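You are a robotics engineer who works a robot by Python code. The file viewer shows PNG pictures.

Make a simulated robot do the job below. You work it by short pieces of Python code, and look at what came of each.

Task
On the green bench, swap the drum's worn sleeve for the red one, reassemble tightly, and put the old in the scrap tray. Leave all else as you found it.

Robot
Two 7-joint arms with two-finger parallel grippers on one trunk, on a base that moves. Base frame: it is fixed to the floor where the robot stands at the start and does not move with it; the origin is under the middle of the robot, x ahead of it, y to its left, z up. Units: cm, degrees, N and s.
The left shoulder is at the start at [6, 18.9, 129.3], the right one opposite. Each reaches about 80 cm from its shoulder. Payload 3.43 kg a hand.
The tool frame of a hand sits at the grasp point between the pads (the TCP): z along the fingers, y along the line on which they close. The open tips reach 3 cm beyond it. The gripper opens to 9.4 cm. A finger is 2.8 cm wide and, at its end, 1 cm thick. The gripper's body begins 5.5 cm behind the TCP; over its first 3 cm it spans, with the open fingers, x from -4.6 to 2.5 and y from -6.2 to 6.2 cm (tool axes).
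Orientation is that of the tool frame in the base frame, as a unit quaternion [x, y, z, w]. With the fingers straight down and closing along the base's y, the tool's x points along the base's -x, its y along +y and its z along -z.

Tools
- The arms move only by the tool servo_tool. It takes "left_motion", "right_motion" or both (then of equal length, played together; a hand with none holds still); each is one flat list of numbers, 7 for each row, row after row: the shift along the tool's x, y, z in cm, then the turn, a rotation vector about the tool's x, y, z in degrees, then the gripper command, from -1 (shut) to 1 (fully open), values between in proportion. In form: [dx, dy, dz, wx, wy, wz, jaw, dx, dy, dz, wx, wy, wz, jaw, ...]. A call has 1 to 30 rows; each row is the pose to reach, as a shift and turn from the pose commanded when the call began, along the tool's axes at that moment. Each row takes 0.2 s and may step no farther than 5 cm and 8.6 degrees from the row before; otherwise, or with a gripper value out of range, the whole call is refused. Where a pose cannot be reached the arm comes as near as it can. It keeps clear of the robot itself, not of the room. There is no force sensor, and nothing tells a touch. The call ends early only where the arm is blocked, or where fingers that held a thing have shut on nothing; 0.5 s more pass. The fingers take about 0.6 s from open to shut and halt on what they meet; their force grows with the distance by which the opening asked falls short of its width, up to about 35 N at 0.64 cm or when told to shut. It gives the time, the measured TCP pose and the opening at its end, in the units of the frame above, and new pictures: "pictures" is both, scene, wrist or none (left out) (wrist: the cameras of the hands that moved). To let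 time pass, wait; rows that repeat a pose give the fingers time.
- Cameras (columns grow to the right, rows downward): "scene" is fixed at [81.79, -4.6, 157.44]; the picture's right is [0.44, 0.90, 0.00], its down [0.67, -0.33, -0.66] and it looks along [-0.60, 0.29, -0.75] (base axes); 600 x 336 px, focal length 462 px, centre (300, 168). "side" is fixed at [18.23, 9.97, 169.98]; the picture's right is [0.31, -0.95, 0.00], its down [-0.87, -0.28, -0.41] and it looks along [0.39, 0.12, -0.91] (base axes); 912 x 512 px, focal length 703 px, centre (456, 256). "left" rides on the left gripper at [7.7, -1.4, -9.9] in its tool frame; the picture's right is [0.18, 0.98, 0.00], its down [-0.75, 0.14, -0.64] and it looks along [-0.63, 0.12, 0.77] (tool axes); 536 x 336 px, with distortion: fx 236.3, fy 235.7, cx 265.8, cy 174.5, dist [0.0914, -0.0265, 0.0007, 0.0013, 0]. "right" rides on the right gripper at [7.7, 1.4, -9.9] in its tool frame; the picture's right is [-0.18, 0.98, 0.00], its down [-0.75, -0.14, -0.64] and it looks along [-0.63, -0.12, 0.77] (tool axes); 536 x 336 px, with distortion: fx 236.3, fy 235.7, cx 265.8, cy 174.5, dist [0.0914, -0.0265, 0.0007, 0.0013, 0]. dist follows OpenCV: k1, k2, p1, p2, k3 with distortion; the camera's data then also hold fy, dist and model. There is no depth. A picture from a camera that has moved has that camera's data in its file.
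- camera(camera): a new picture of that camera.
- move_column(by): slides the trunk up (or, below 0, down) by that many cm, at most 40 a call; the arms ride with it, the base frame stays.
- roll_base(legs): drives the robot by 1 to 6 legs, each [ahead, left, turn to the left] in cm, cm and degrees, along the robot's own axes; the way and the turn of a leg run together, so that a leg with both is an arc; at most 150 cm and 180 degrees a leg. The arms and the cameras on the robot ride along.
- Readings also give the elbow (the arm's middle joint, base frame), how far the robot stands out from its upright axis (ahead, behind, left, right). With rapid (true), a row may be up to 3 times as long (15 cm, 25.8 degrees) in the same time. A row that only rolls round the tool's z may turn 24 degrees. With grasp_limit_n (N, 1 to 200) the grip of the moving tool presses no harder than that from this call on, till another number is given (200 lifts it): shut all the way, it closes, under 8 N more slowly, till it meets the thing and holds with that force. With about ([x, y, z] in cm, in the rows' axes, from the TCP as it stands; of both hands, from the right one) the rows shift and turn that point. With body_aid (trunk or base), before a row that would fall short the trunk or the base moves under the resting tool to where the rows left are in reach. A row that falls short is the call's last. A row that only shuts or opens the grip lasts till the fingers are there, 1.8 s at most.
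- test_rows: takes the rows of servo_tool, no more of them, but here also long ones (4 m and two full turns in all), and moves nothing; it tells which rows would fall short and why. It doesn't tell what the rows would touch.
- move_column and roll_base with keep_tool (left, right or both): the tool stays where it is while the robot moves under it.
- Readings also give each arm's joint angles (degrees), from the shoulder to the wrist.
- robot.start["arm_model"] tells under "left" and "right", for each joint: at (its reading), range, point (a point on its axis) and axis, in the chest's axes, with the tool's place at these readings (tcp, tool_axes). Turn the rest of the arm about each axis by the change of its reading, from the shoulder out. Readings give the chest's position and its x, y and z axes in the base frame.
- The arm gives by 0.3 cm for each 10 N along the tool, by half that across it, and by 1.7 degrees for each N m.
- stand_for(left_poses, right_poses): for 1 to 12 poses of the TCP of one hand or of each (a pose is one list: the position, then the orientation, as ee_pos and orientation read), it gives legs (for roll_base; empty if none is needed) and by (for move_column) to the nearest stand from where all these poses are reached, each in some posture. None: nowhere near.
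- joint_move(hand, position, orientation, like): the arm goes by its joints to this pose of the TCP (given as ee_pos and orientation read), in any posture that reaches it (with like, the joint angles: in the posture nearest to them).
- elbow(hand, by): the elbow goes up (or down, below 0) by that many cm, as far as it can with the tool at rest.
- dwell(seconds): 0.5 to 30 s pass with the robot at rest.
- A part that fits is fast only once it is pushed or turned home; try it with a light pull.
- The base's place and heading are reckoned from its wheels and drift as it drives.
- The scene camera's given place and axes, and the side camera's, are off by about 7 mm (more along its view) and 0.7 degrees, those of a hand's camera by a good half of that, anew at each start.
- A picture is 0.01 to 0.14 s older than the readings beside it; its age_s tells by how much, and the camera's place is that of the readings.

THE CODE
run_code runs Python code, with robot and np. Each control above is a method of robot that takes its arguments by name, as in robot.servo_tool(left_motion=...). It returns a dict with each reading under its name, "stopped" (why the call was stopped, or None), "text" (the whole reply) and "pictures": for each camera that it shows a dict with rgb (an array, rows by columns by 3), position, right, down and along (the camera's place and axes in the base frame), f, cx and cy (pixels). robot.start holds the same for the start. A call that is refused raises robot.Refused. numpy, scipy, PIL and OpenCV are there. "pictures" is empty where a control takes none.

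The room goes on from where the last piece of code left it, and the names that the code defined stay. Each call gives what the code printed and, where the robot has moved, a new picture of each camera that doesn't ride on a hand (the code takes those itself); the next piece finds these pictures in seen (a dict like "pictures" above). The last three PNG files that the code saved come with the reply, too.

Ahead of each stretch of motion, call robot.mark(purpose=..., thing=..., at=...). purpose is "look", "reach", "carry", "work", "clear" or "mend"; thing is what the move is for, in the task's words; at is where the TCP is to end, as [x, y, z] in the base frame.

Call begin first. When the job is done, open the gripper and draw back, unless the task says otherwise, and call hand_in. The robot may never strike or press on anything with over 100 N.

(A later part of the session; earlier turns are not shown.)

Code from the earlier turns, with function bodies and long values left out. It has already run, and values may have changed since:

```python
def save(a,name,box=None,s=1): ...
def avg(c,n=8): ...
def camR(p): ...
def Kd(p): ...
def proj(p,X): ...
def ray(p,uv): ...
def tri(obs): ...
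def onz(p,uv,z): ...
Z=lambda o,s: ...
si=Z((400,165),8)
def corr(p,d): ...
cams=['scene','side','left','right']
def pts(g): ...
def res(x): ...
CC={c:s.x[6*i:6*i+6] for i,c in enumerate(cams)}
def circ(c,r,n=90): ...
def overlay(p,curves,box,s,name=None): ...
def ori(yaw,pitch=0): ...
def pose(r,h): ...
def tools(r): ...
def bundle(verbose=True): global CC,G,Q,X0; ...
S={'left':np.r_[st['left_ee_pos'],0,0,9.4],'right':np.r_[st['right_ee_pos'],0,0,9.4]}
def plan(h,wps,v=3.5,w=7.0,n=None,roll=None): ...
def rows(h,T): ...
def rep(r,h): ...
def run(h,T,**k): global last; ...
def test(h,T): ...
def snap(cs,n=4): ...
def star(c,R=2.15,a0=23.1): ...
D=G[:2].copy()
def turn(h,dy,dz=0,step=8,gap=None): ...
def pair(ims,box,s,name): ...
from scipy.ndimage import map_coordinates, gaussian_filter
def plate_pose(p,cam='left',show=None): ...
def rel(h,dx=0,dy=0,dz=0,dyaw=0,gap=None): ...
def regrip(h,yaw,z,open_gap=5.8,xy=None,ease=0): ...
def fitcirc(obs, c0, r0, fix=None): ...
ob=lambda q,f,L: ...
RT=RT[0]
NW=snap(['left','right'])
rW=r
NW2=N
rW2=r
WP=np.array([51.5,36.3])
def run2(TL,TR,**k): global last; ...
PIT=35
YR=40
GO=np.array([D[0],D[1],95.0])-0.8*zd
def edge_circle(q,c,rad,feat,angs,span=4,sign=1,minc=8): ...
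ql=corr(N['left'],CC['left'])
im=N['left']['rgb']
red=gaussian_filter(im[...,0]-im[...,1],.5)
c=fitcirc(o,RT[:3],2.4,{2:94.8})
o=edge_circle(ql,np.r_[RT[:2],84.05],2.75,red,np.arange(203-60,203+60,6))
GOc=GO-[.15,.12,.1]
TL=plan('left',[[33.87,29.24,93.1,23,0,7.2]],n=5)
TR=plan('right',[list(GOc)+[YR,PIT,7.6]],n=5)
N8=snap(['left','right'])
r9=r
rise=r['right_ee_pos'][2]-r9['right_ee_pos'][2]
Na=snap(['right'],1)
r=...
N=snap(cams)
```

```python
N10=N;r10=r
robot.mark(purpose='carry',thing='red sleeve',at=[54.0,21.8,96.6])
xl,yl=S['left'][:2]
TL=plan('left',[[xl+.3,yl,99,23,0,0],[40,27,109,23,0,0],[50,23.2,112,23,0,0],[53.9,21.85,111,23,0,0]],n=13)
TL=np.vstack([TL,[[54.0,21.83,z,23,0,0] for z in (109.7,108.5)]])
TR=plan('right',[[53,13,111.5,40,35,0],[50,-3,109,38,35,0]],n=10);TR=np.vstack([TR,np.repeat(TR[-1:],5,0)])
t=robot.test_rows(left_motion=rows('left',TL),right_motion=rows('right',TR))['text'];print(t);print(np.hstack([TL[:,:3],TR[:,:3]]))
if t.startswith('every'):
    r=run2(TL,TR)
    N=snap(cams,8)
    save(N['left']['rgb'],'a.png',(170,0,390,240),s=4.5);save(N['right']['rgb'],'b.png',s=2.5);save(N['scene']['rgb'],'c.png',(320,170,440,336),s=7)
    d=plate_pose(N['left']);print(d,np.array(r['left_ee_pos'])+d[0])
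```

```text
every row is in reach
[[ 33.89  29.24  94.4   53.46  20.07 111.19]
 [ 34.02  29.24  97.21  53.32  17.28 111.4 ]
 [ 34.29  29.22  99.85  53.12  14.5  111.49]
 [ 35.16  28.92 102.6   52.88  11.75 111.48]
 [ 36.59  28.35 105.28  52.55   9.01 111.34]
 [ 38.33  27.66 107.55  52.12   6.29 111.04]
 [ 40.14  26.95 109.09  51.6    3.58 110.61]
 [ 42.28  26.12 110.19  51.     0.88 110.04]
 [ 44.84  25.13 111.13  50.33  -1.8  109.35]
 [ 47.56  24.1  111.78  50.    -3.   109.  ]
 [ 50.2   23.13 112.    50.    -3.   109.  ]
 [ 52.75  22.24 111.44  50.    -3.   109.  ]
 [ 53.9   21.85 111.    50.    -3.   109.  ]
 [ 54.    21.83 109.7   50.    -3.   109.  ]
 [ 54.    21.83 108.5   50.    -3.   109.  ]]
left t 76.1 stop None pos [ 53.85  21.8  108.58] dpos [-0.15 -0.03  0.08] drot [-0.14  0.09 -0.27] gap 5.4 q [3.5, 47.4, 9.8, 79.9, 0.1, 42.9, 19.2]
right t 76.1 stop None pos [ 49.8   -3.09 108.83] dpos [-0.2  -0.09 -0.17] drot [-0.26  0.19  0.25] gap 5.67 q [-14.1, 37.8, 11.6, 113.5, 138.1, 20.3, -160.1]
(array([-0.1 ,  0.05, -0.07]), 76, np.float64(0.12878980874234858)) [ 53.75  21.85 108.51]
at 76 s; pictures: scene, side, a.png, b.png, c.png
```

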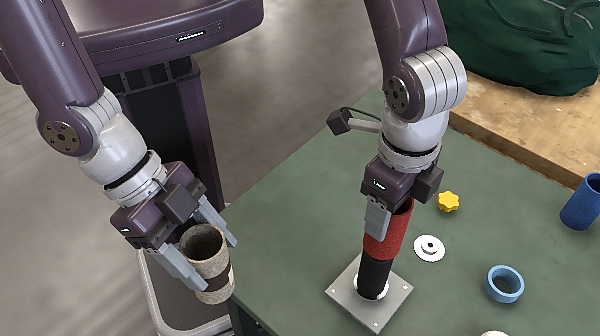

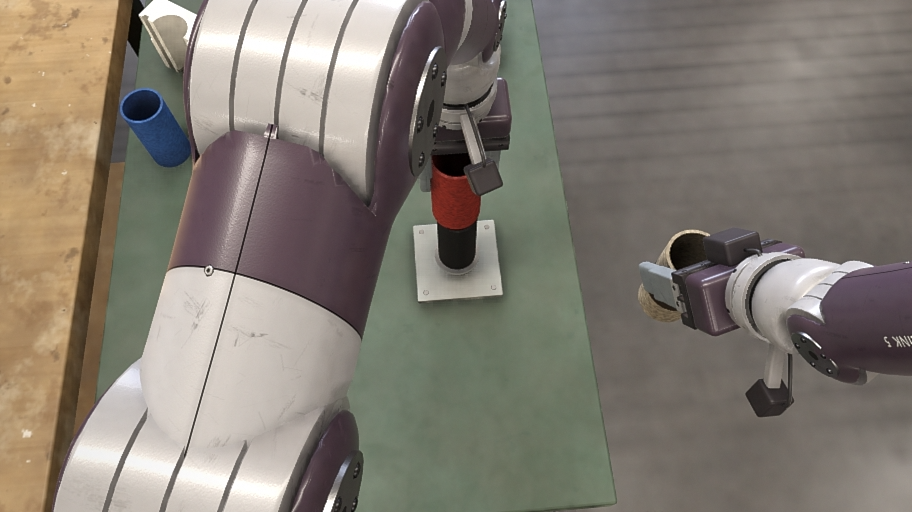

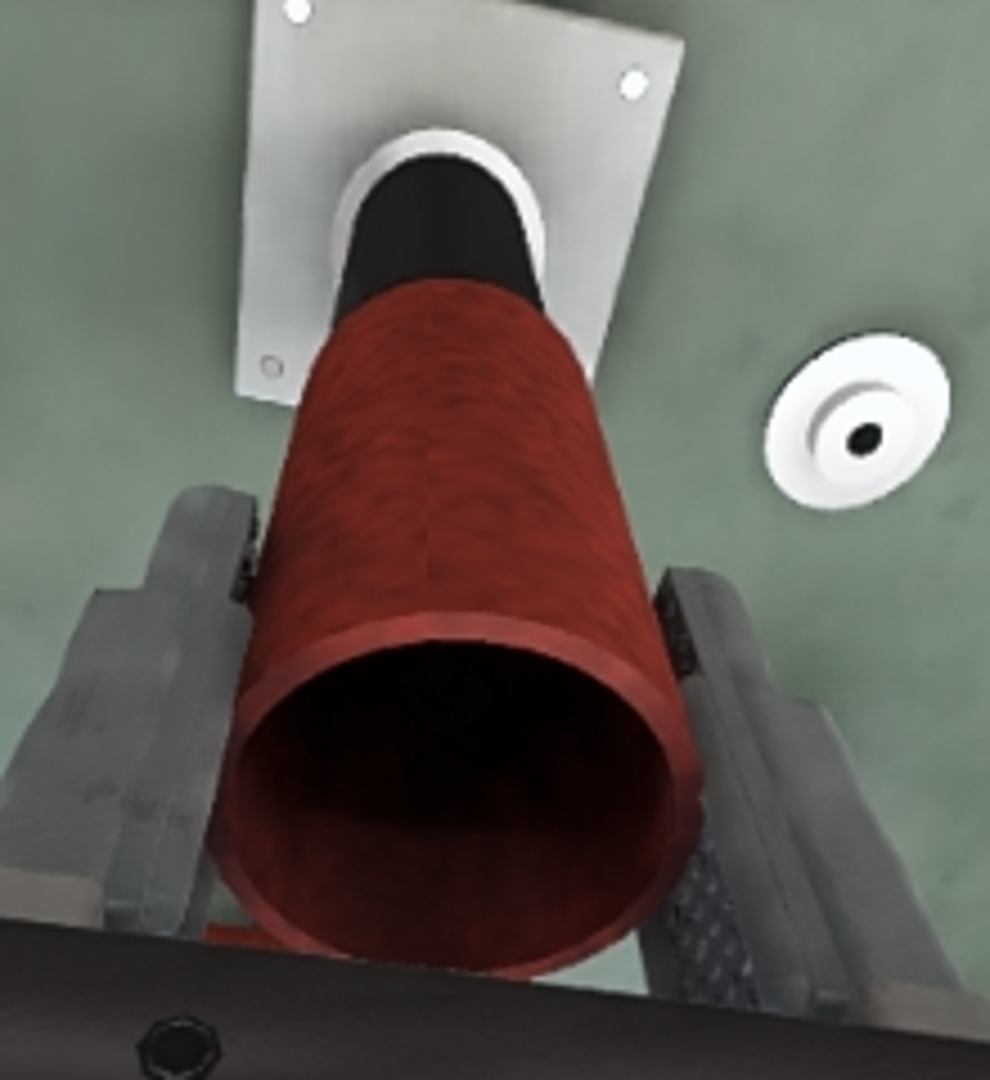

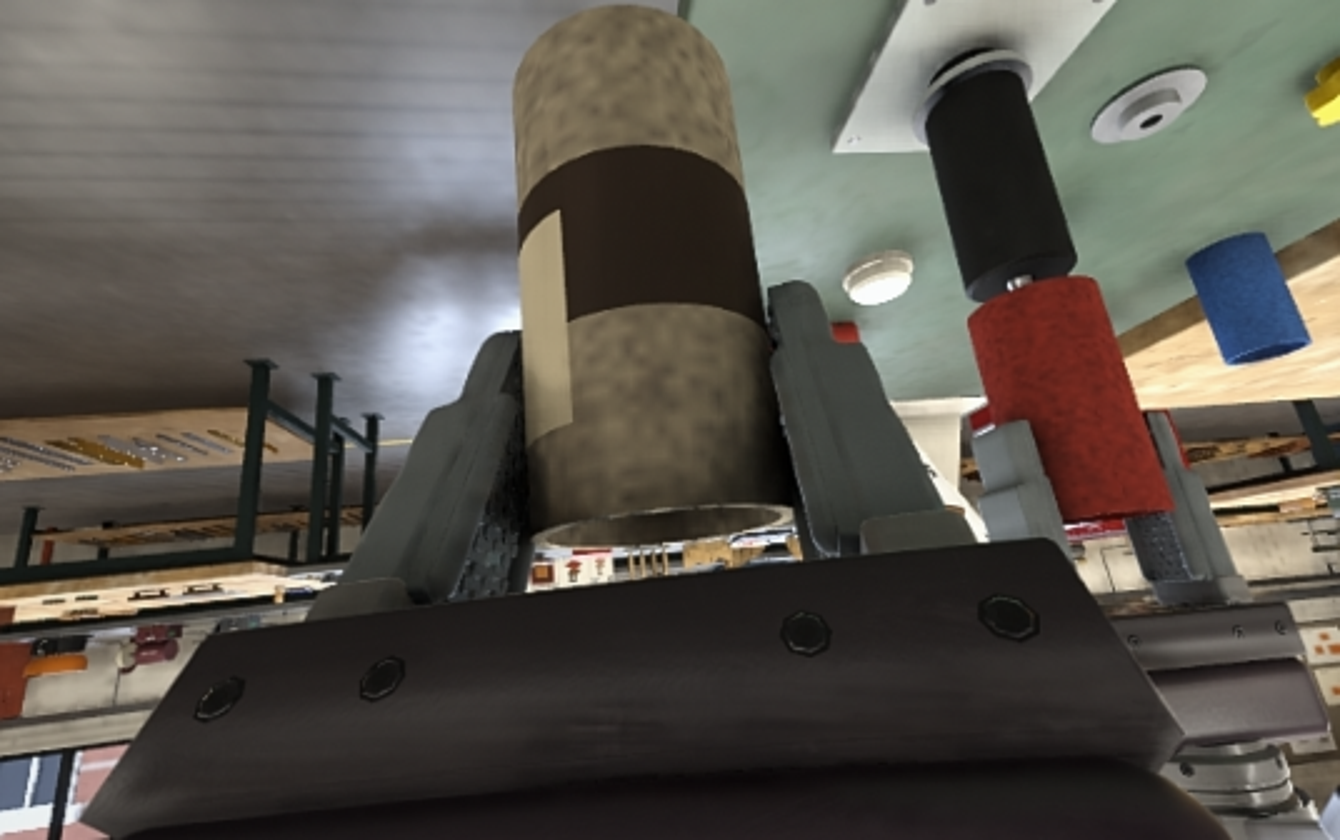

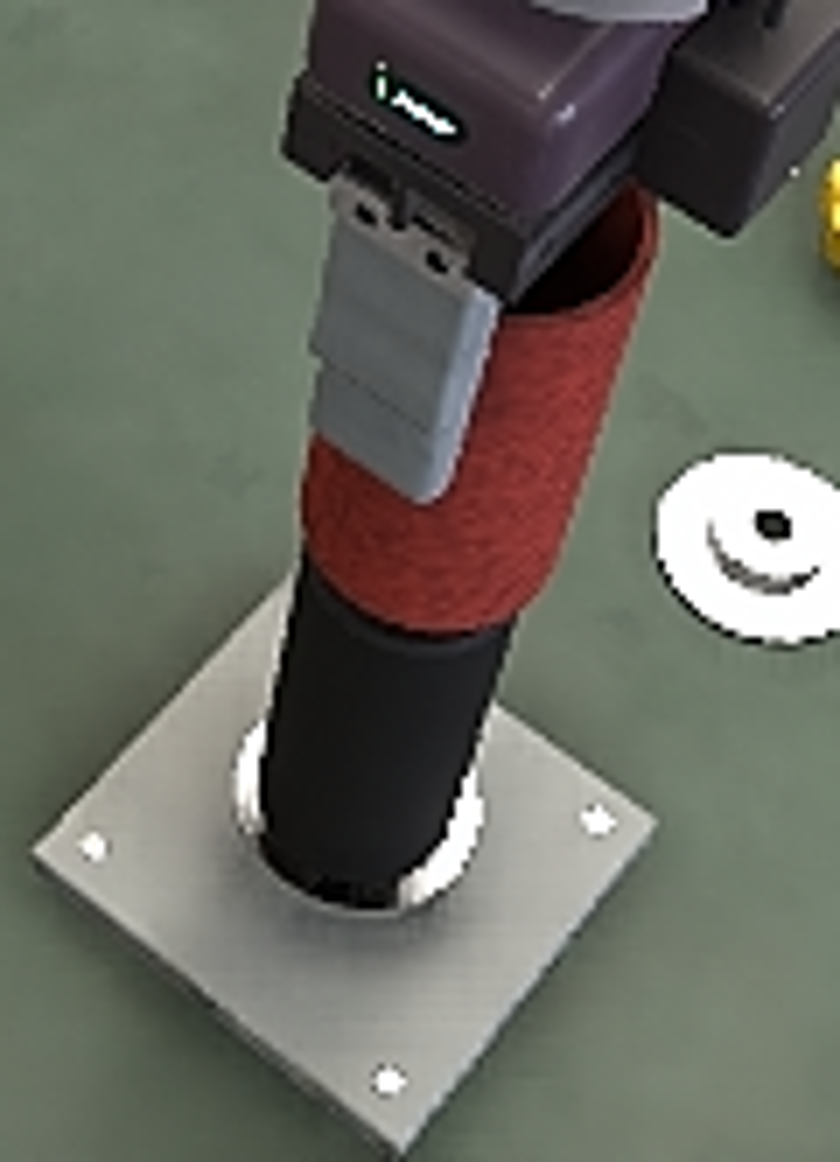

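```python
N11=N;r11=r
def sil(q,c,rad,zs,span=3.5):
    # lateral offset of an upright cylinder from its two outlines
    im=gaussian_filter(q['rgb'].astype(float),(.5,.5,0));v=c-q['position'][:2];dist=np.linalg.norm(v);v/=dist;n=np.array([-v[1],v[0]])
    out=[]
    for z in zs:
        e=[]
        for sg in (-1,1):
            r_=rad/np.sqrt(1-(rad/dist)**2)
            px=np.linalg.norm(np.diff(proj(q,[np.r_[c+sg*r_*n,z],np.r_[c+sg*(r_+1)*n,z]]),axis=0))
            ss=np.arange(-span,span+.01,.2)/px+r_
            L=proj(q,np.c_[c+sg*ss[:,None]*n,np.full(len(ss),z)])
            pr=np.stack([map_coordinates(im[...,k],[L[:,1]-.5,L[:,0]-.5],order=3) for k in range(3)],1)
            g=np.linalg.norm(np.gradient(pr,axis=0),axis=1);w=np.clip(g-.5*g.max(),0,None);e.append(sg*(w@ss/w.sum()))
        out.append([(e[0]+e[1])/2,(e[1]-e[0])/2])
    return n,np.array(out)
for c,zd_,zs_ in [('right',np.arange(93,97.6,.5),np.arange(99.8,102.5,.3)),('scene',np.arange(93.5,96.6,.4),np.arange(99.5,101,.2)),('side',np.arange(90.5,94,.4),np.arange(99.5,101.5,.3))]:
    q=corr(N[c],CC[c]);n,a=sil(q,D.copy(),2.35,zd_);n,b=sil(q,D.copy(),2.72,zs_)
    print(c,n,'drum',np.median(a,0),a.std(0),'sleeve',np.median(b,0),b.std(0),'diff',np.median(b,0)[0]-np.median(a,0)[0])
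ql=corr(N['left'],CC['left']);im=N['left']['rgb'];red=gaussian_filter(im[...,0]-im[...,1],.5);p=np.array(r['left_ee_pos'])
o=edge_circle(ql,p+[0,0,1.42],2.42,gaussian_filter(im[...,0],.5),np.r_[60:345:6],sign=-1,minc=4);print('top',fitcirc(o,p,2.4,{3:2.43}),fitcirc(o,p,2.4,{2:p[2]+1.42}),len(o))
o=edge_circle(ql,p-[0,0,9.33],2.7,red,np.arange(203-62,203+70,5));print('foot',fitcirc(o,p,2.7,{2:p[2]-9.33}),fitcirc(o,p,2.7,{2:p[2]-9.33,3:2.7}),len(o))
o=edge_circle(ql,np.r_[D,87.3],2.35,gaussian_filter(im[...,1],.5),np.arange(203-62,203+70,5),sign=-1);print('drum foot',fitcirc(o,p,2.35,{2:87.3}),len(o))
```

```text
right [-0.9   0.43] drum [0.08 2.4 ] [0.01 0.01] sleeve [0.11 2.74] [0.01 0.01] diff 0.028501542839484473
scene [-0.69 -0.73] drum [0.03 2.38] [0.02 0.01] sleeve [-0.05  2.73] [0.01 0.01] diff -0.07689508744709295
side [-0.31  0.95] drum [-0.01  2.38] [0.01 0.01] sleeve [0.08 2.73] [0.01 0.01] diff 0.08932677676567513
top (array([ 54.05,  21.81, 110.1 ,   2.43]), 0.84) (array([ 54.12,  21.86, 110.  ,   2.46]), 0.84) 22
foot (array([54.01, 21.8 , 99.25,  2.71]), 0.12) (array([54.  , 21.8 , 99.25,  2.7 ]), 0.13) 27
drum foot (array([54.01, 21.66, 87.3 ,  2.36]), 0.09) 27
at 76 s; pictures: none, as the robot has not moved
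```

```python
robot.mark(purpose='work',thing='red sleeve (slide onto the drum)',at=[54.0,21.75,96.6])
r=run('left',np.array([rel('left',dy=-.1,dz=d) for d in (-.5,-1.0,-1.5,-2.0)]))
N=snap(cams,2)
save(N['right']['rgb'][::-1,::-1],'b.png',(536-500,336-220,536-330,336),s=5)
if r['left_ee_pos'][2]-S['left'][2]<.4:
    z0=S['left'][2]
    r=run('left',np.array([rel('left',dz=z-z0) for z in (105.7,104.6,103.4,102.2,101,99.8,98.6,97.6,96.9,96.4,96.1)]))
    N=snap(cams,4)
    save(N['left']['rgb'],'a.png',(170,0,390,240),s=4.5);save(N['right']['rgb'][::-1,::-1],'c.png',(536-500,336-220,536-330,336),s=5)
```

```text
left t 77.3 stop None pos [ 53.99  21.55 106.47] dpos [-0.01 -0.18 -0.03] drot [-0.02  0.11 -0.27] gap 5.4 q [3.3, 49.5, 10.7, 79.0, 0.2, 40.7, 19.4]
left t 79.7 stop None pos [53.9  21.63 96.29] dpos [-0.1  -0.1   0.19] drot [-0.16  0.2  -0.27] gap 5.4 q [3.4, 62.9, 13.5, 71.2, 0.3, 32.4, 19.1]
at 80 s; pictures: scene, side, b.png, a.png, c.png
```

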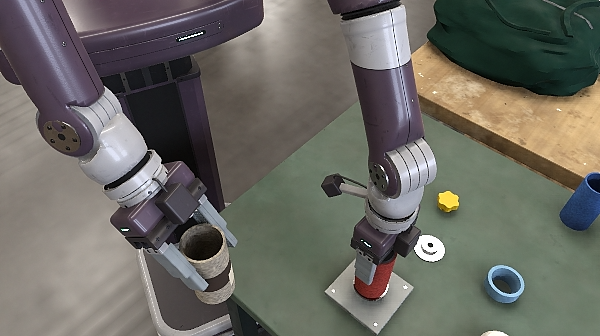

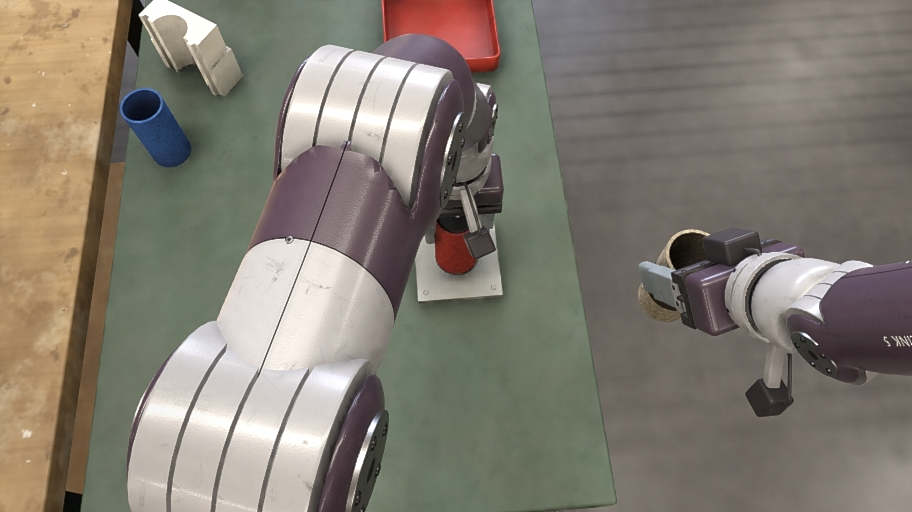

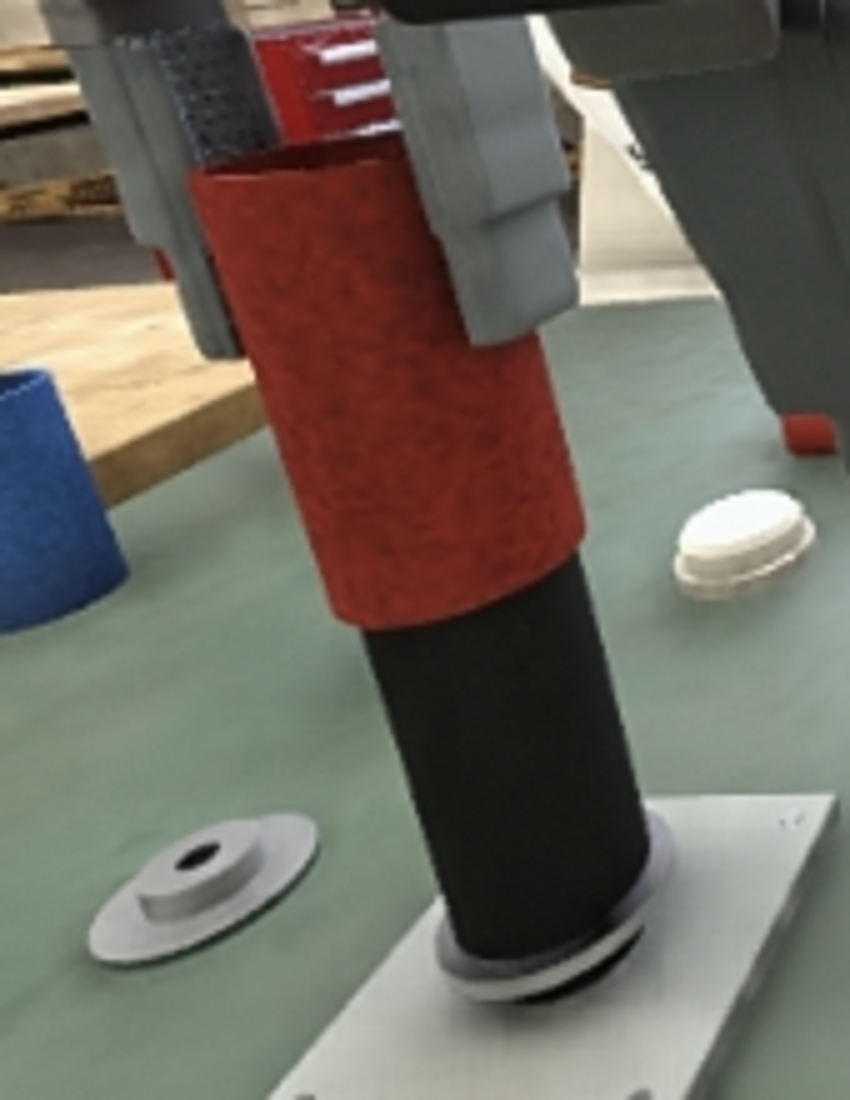

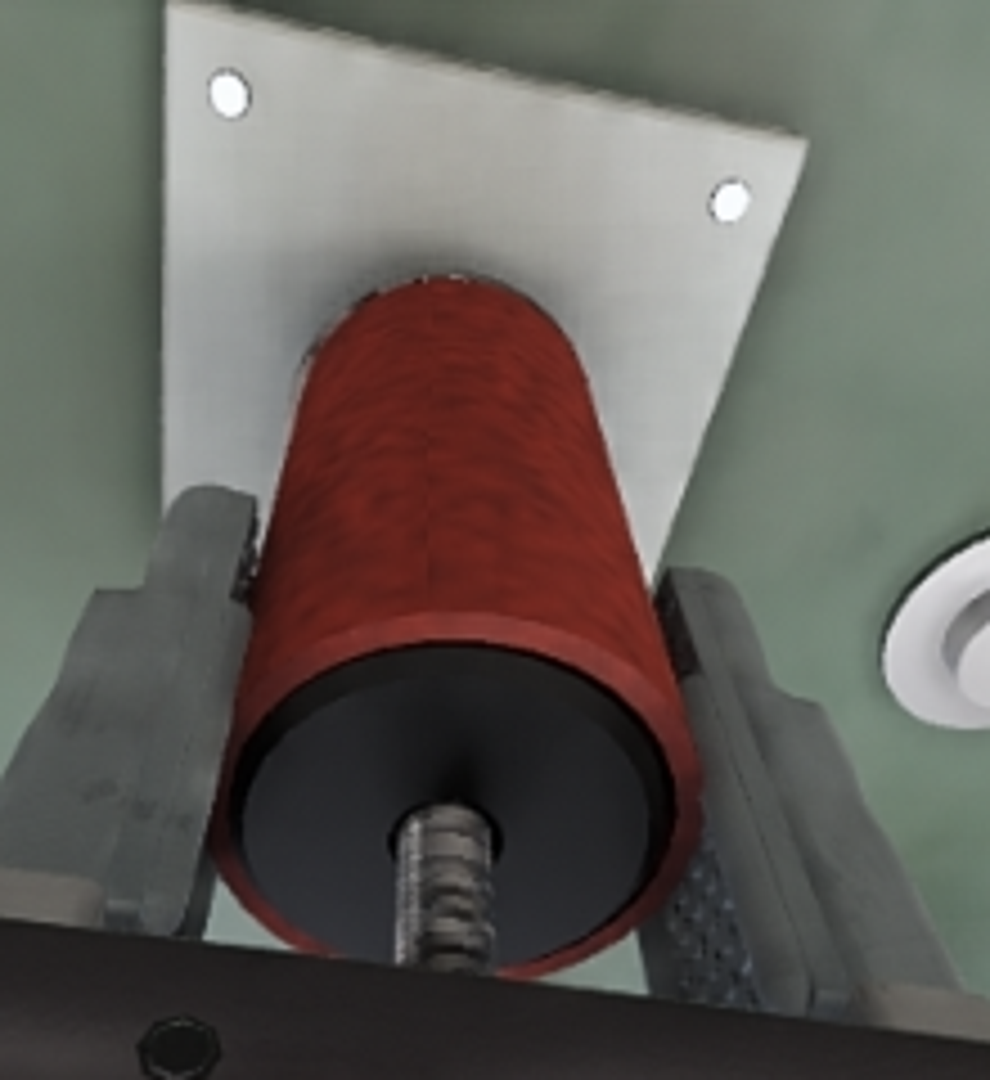

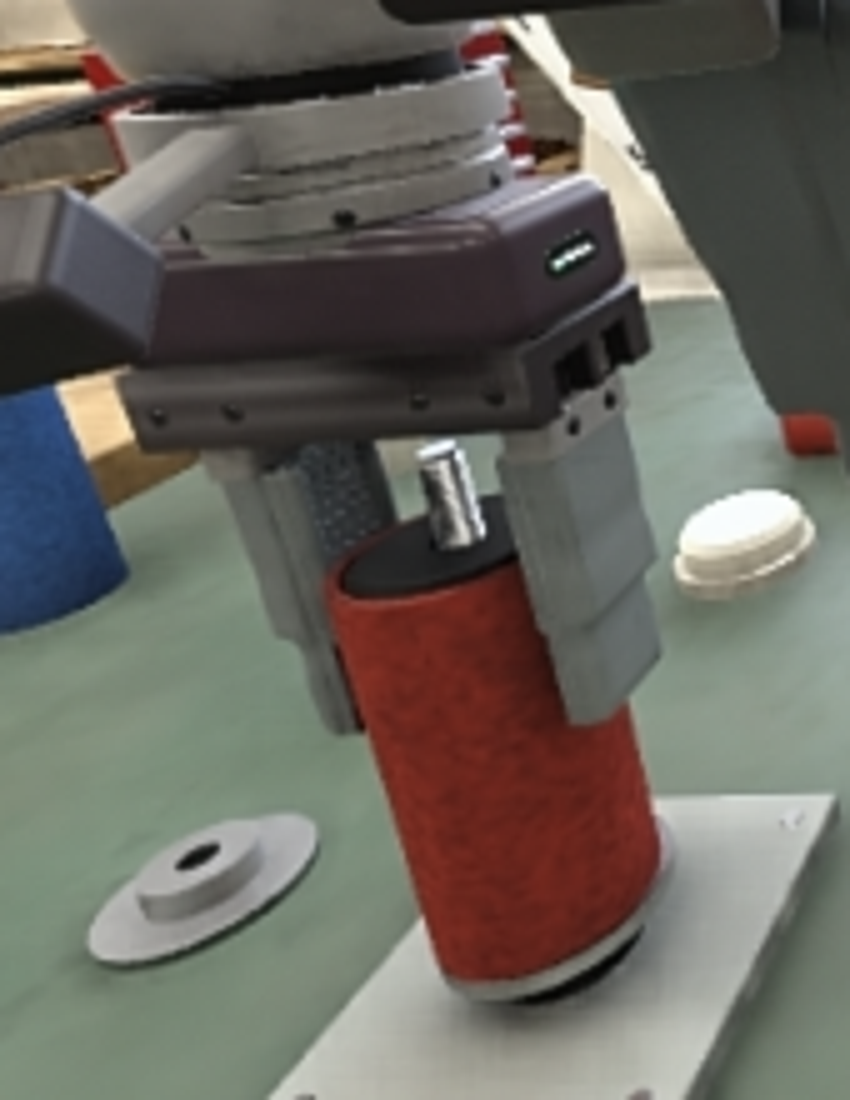

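```python
zb=r['left_ee_pos'][2]
r=run('left',np.array([rel('left',dz=-.35)]));print('moved',r['left_ee_pos'][2]-zb)
N12=snap(['left','right'],2)
robot.mark(purpose='clear',thing='red sleeve',at=[54.0,21.75,105.0])
x,y=S['left'][:2]
T0=np.array([rel('left',dz=.3,gap=7.2)]);r=run('left',T0)
robot.mark(purpose='reach',thing='washer of the drum',at=[51.5,36.3,87.5])
T=plan('left',[[x,y,103,23,0,7.2],[53.6,24.5,105.2,23,0,6.8],[52.3,32,103,23,0,5.5],[WP[0],WP[1],94,23,0,4.8],[WP[0],WP[1],90.3,23,0,4.8]],v=3);print(T)
r=run('left',T)
N=snap(cams,4)
save(N['left']['rgb'],'a.png',(170,0,390,240),s=4.5);save(N['right']['rgb'][::-1,::-1],'c.png',(536-500,336-220,536-330,336),s=5)
ql=corr(N['left'],CC['left']);im=N['left']['rgb']
o=edge_circle(ql,np.r_[WP-.1,85.35],.55,gaussian_filter(im[...,1],.5),np.r_[0:360:15],sign=-1);print('hole',fitcirc(o,np.r_[WP,85.35],.55,{2:85.35}),len(o))
o=edge_circle(ql,np.r_[WP-.1,84.4],2.84,gaussian_filter(im[...,2],.5),np.r_[0:360:10]);print('disc',fitcirc(o,np.r_[WP,85.35],2.84,{2:84.42}),len(o))
```

```text
left t 80.4 stop None pos [53.9  21.62 96.29] dpos [-0.1  -0.11  0.54] drot [-0.16  0.2  -0.27] gap 5.4 q [3.4, 63.3, 13.4, 70.7, 0.2, 32.7, 19.2]
moved 0.0
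left t 81.1 stop None pos [53.85 21.77 96.13] dpos [-0.15  0.04  0.08] drot [-0.16  0.2   0.18] gap 7.2 q [3.4, 63.1, 13.6, 71.0, 0.2, 32.3, 19.7]
[[ 54.    21.73  97.65  23.     0.     7.2 ]
 [ 54.    21.73 100.74  23.     0.     7.2 ]
 [ 54.    21.76 103.21  23.     0.     7.2 ]
 [ 53.65  24.2  105.17  23.     0.     6.85]
 [ 53.18  27.05 104.88  23.     0.     6.37]
 [ 52.64  30.12 103.95  23.     0.     5.83]
 [ 52.24  32.35 102.73  23.     0.     5.44]
 [ 51.91  34.12 100.58  23.     0.     5.15]
 [ 51.64  35.56  97.64  23.     0.     4.92]
 [ 51.5   36.28  94.56  23.     0.     4.8 ]
 [ 51.5   36.3   91.66  23.     0.     4.8 ]
 [ 51.5   36.3   90.3   23.     0.     4.8 ]]
left t 83.9 stop None pos [51.33 36.33 90.23] dpos [-0.17  0.03 -0.07] drot [-0.16  0.2   0.07] gap 4.8 q [21.1, 73.8, 13.4, 61.1, 0.0, 31.7, 1.9]
hole (array([51.28, 36.09, 85.35,  0.54]), 0.07) 24
disc (array([51.25, 36.07, 84.42,  2.77]), 0.26) 35
at 84 s; pictures: scene, side, a.png, c.png
```

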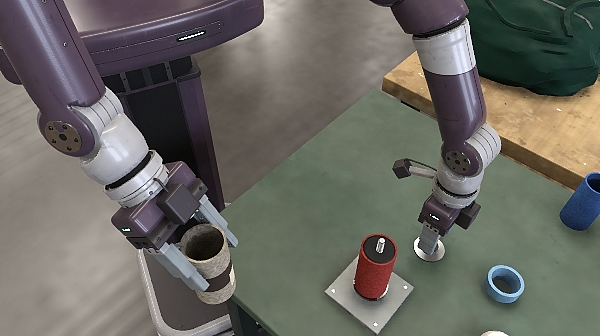

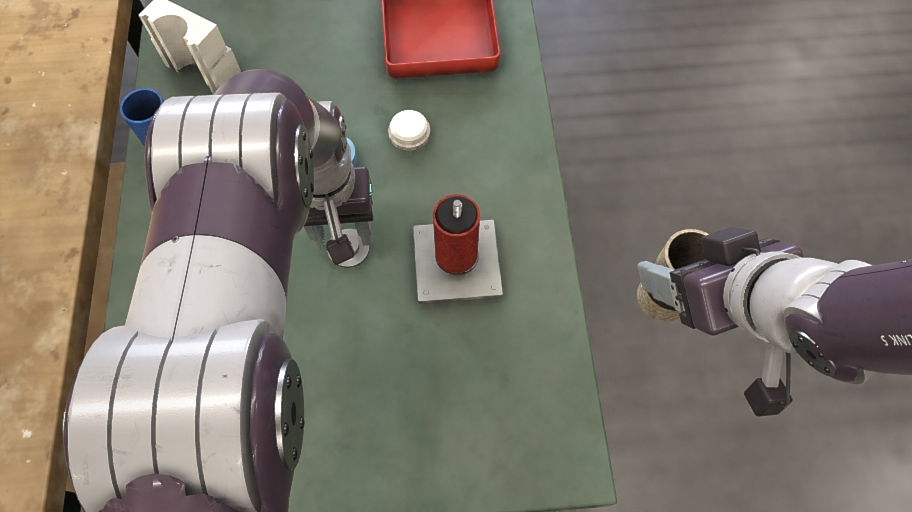

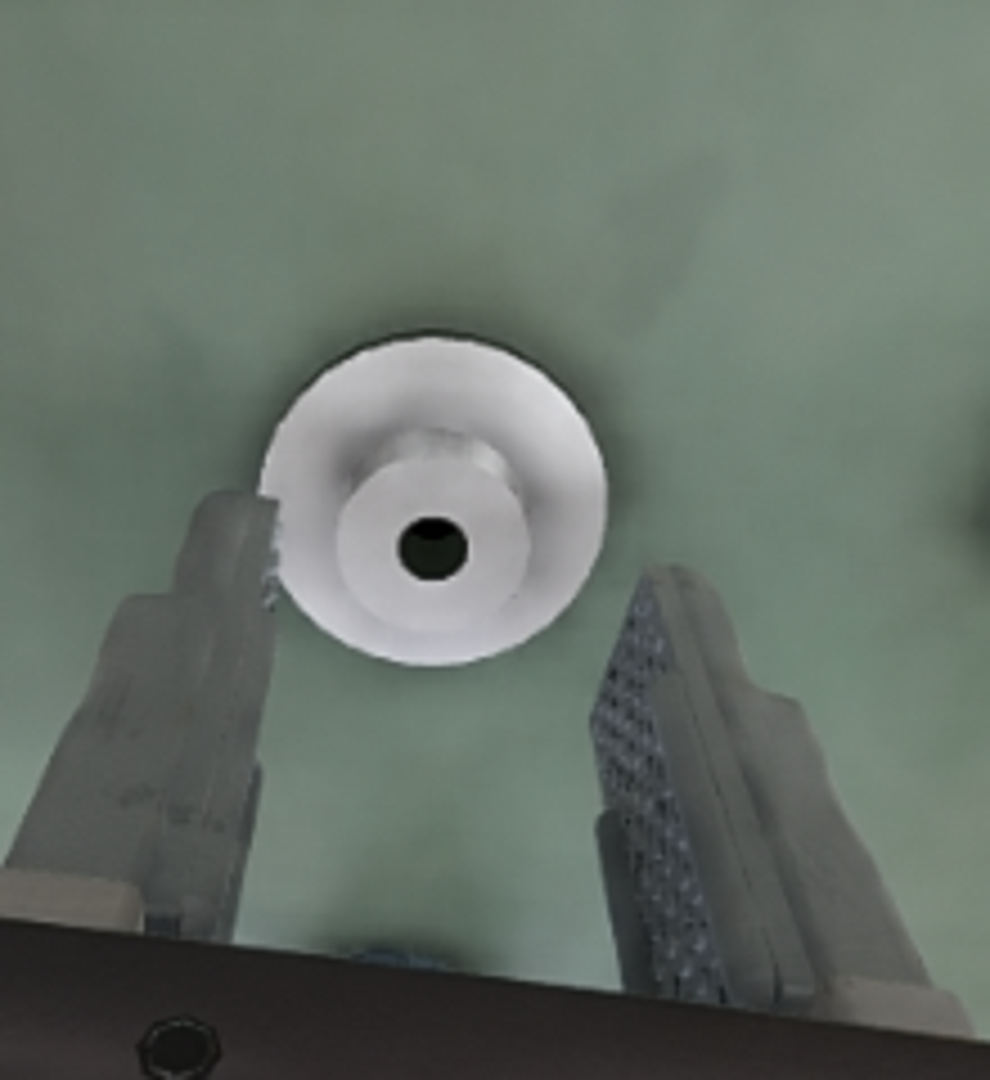

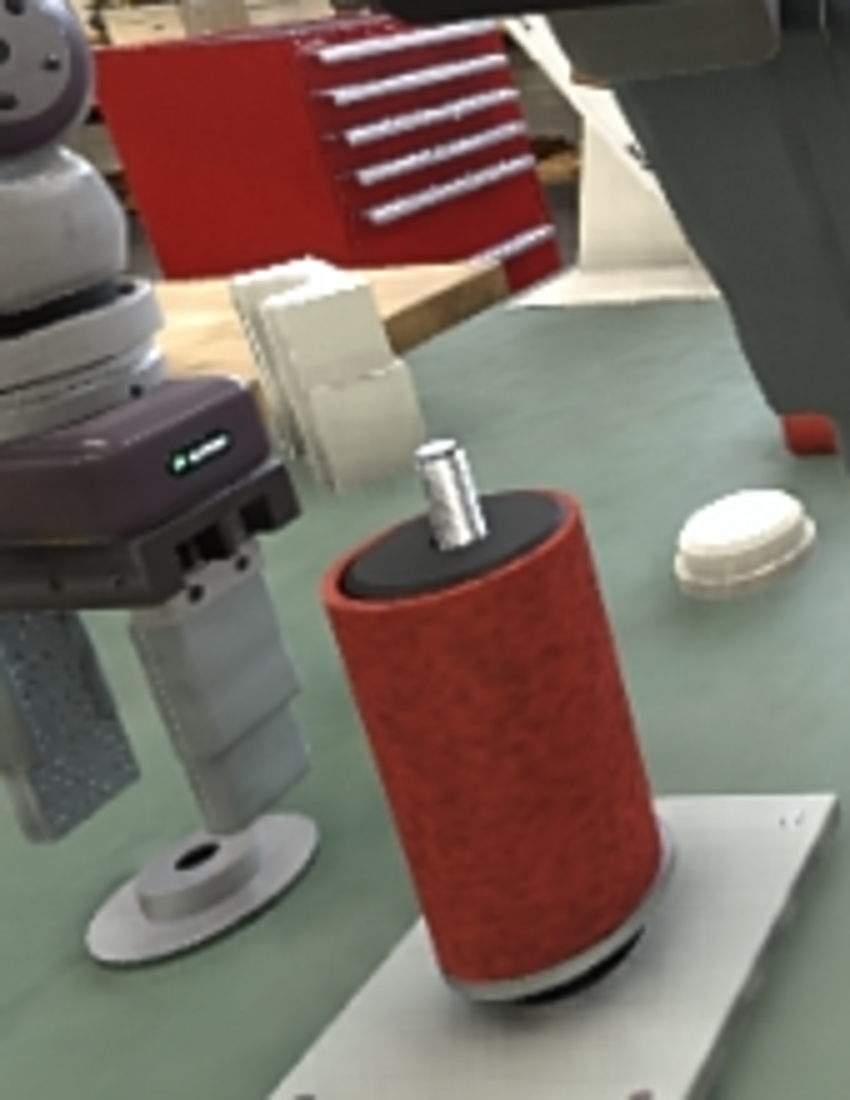

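```python
N13=N
r=run('left',np.array([[51.47,36.15,z,23,0,g] for z,g in ((89.3,4.8),(88.1,4.4),(87.45,4.0))]))
r=run('left',np.array([rel('left',gap=0)]));rWg=r
NWg=snap(['left'])
robot.mark(purpose='carry',thing='washer of the drum',at=[54.0,21.75,101.5])
T=plan('left',[[51.47,36.15,93,23,0,0],[52.2,32.5,103,23,0,0],[53.5,25,106,23,0,0],[54.05,21.82,105.4,23,0,0]],v=3)
T=np.vstack([T,[[54.05,21.82,104.4,23,0,0]]])
r=run('left',T)
N=snap(cams,8)
pair([NW['left']['rgb'],N['left']['rgb']],(190,0,350,200),4.5,'a.png');save(N['right']['rgb'][::-1,::-1],'c.png',(536-470,336-170,536-360,336-70),s=9)
save(N['side']['rgb'],'b.png',(415,160,505,260),s=9)
d=plate_pose(N['left']);print(d,np.array(r['left_ee_pos'])+d[0]);print(np.array(rW['left_ee_pos'])+plate_pose(NW['left'])[0])
```

```text
left t 84.8 stop None pos [51.32 36.11 87.38] dpos [-0.15 -0.04 -0.07] drot [0.22 0.05 0.07] gap 4.01 q [20.6, 78.9, 12.9, 57.1, -0.5, 31.0, 2.9]
left t 85.3 stop None pos [51.32 36.15 87.4 ] dpos [-0.15  0.   -0.05] drot [0.11 0.02 0.07] gap 2.9 q [20.7, 78.9, 12.9, 57.1, -0.4, 31.0, 2.7]
left t 88.1 stop None pos [ 53.93  21.69 104.53] dpos [-0.12 -0.13  0.13] drot [0.2  0.16 0.07] gap 2.9 q [3.2, 50.3, 14.6, 76.0, -0.4, 39.1, 20.2]
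(array([ 0.05,  0.18, -0.03]), 83, np.float64(0.697130486731019)) [ 53.98  21.87 104.5 ]
[ 54.09  21.88 101.48]
at 88 s; pictures: scene, side, a.png, c.png, b.png
```

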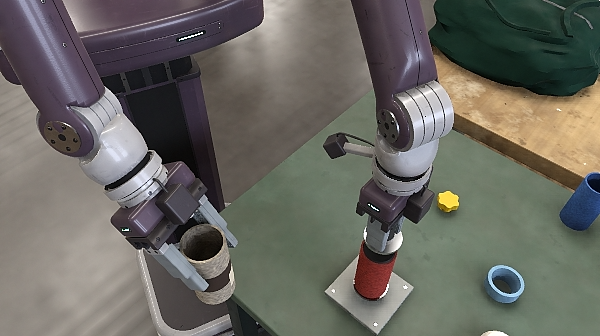

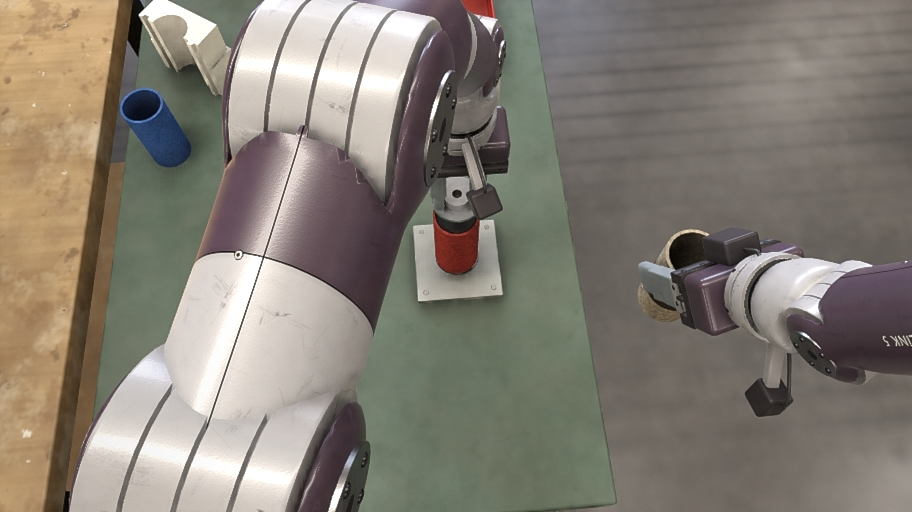

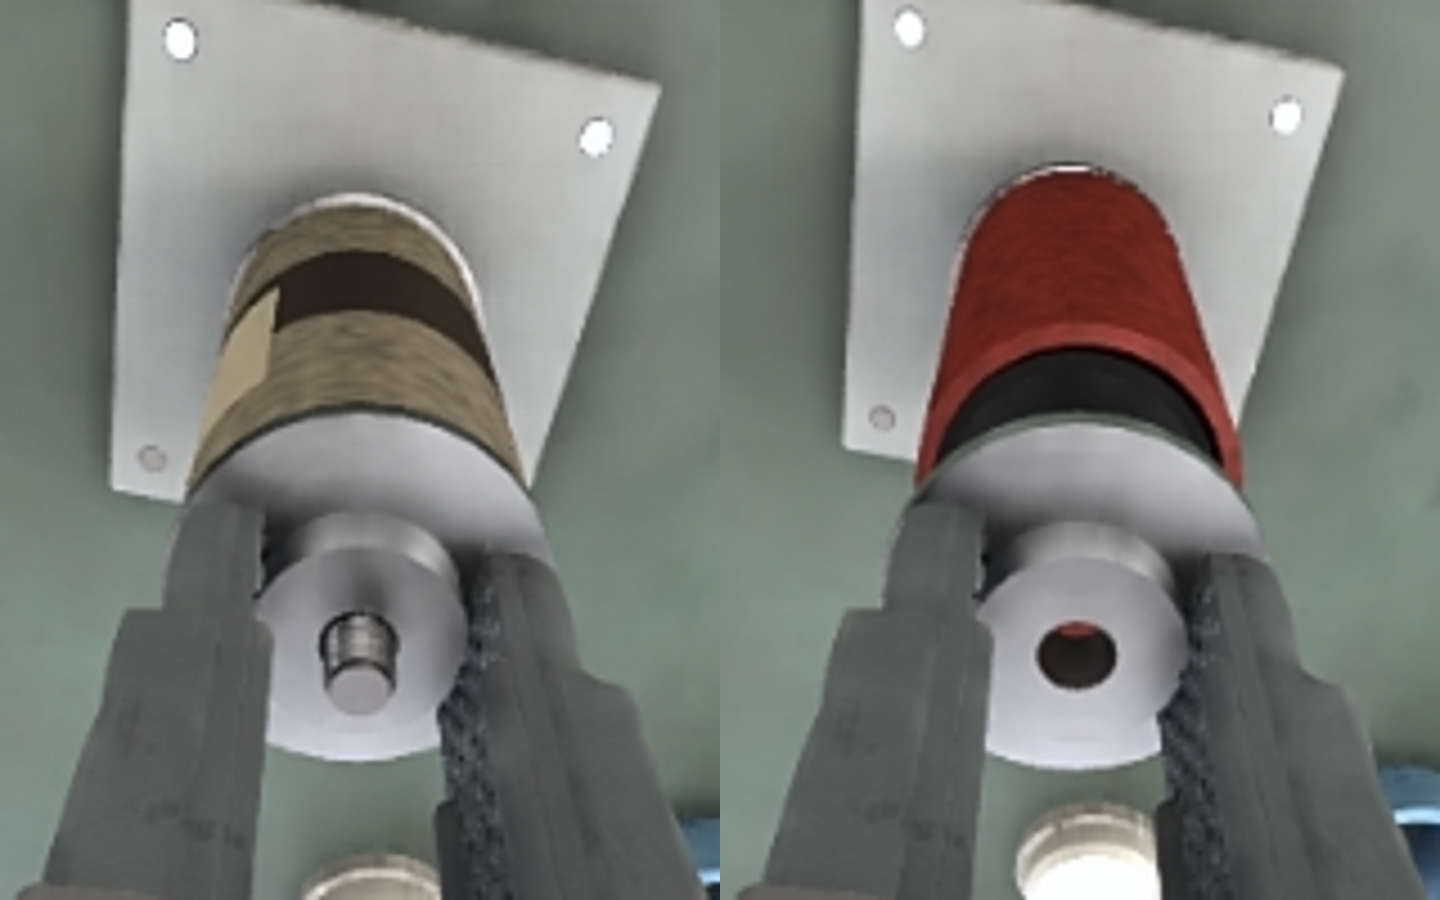

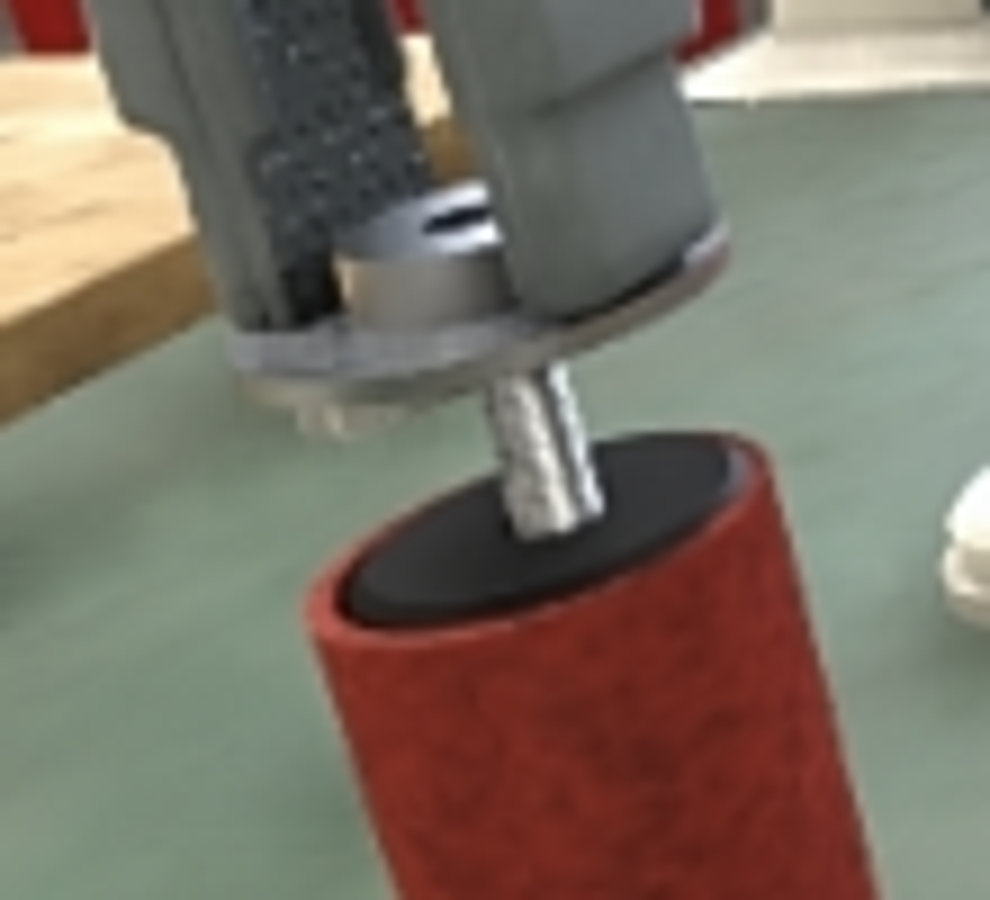

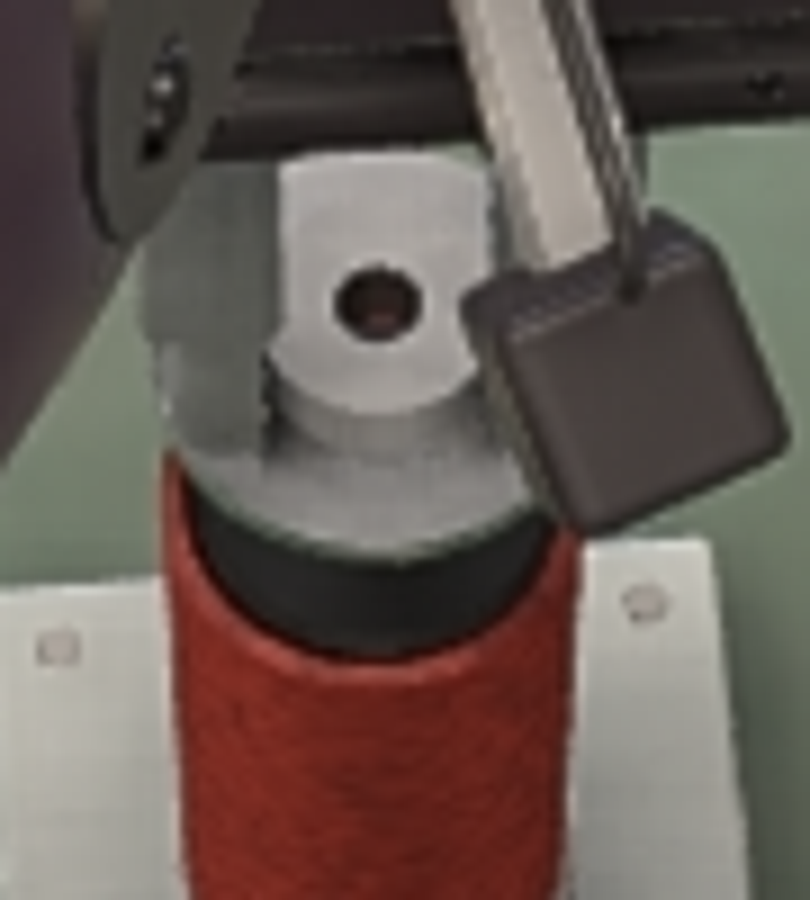

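```python
N14=N;r14=r
def lat(q,uv,c=None):
    c=D if c is None else c
    v=c-q['position'][:2];dist=np.linalg.norm(v);v=v/dist;n=np.array([-v[1],v[0]]);w=ray(q,uv);t=dist/(w[:2]@v)
    return np.array([w[:2]@n*t,q['position'][2]+w[2]*t])
qr=corr(N['right'],CC['right']);f9=lambda x,y:np.array([470-x/9,170-y/9])
for a,b in [((226,355),(731,235)),((487,385),(565,365)),((513,530),(605,505)),((307,610),(774,468))]:
    A,B=lat(qr,f9(*a)),lat(qr,f9(*b));print(A,B,(A+B)/2)
qs=corr(N['side'],CC['side']);print('side hole',lat(qs,(415+378/9,160+304/9)),'stud top',lat(qs,si(459,303)))
print('hole by side+right',tri([(qs,np.array((415+378/9,160+304/9))),(qr,f9(466,219))]))
for nm,n_,r_,dz in [('ref',NW2,rW2,2.11),('now',N,r,2.05)]:
    ql=corr(n_['left'],CC['left']);im=n_['left']['rgb'];p=np.array(r_['left_ee_pos']);g=gaussian_filter(im[...,1],.5)
    o=edge_circle(ql,p-[0,0,dz],.55,g,np.r_[0:360:15],sign=-1);h=fitcirc(o,p,.55,{2:p[2]-dz});d=plate_pose(n_['left'])[0]
    print(nm,'hole',h,'in hand',h[0][:3]-p,'plate-corrected',h[0][:3]+d)
```

```text
[  2.94 101.55] [ -2.74 101.25] [  0.1 101.4]
[  0.47 100.12] [ -0.42 100.07] [  0.02 100.1 ]
[ 0.66 97.95] [-0.42 97.85] [ 0.12 97.9 ]
[ 2.99 97.81] [-2.51 97.54] [ 0.24 97.67]
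side hole [ -0.   102.53] stud top [ -0.04 100.46]
hole by side+right (array([ 53.9 ,  21.76, 102.54]), [array([-0.4,  0.6]), array([-0.6,  0.4])])
ref hole (array([ 53.72,  21.77, 103.71,   0.53]), 0.89) in hand [-0.15 -0.08 -2.11] plate-corrected [ 53.77  21.73 103.65]
now hole (array([ 53.9 ,  21.59, 102.48,   0.54]), 0.07) in hand [-0.03 -0.1  -2.05] plate-corrected [ 53.95  21.76 102.45]
at 88 s; pictures: none, as the robot has not moved
```

```python
r=run('left',np.array([rel('left',dx=.03,dz=d) for d in (-.4,-.75,-1.1,-1.4)]))
if r['left_ee_pos'][2]<103.45:
    z0=S['left'][2]
    r=run('left',np.array([rel('left',dz=z-z0) for z in (102.4,101.7,101.2,101.0)]))
N=snap(cams,4)
pair([NW['left']['rgb'],N['left']['rgb']],(190,0,350,200),4.5,'a.png');save(N['right']['rgb'][::-1,::-1],'c.png',(536-470,336-170,536-360,336-70),s=9)
```

```text
left t 89.3 stop None pos [ 54.05  21.64 103.08] dpos [-0.03 -0.18  0.08] drot [ 0.05 -0.22  0.07] gap 2.9 q [3.3, 52.0, 15.2, 75.2, 0.0, 37.4, 19.8]
left t 90.3 stop None pos [ 53.92  21.69 101.41] dpos [-0.16 -0.13  0.41] drot [ 0.16 -0.2   0.07] gap 2.9 q [3.3, 54.3, 15.7, 73.9, -0.1, 35.9, 19.9]
at 90 s; pictures: scene, side, a.png, c.png
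```

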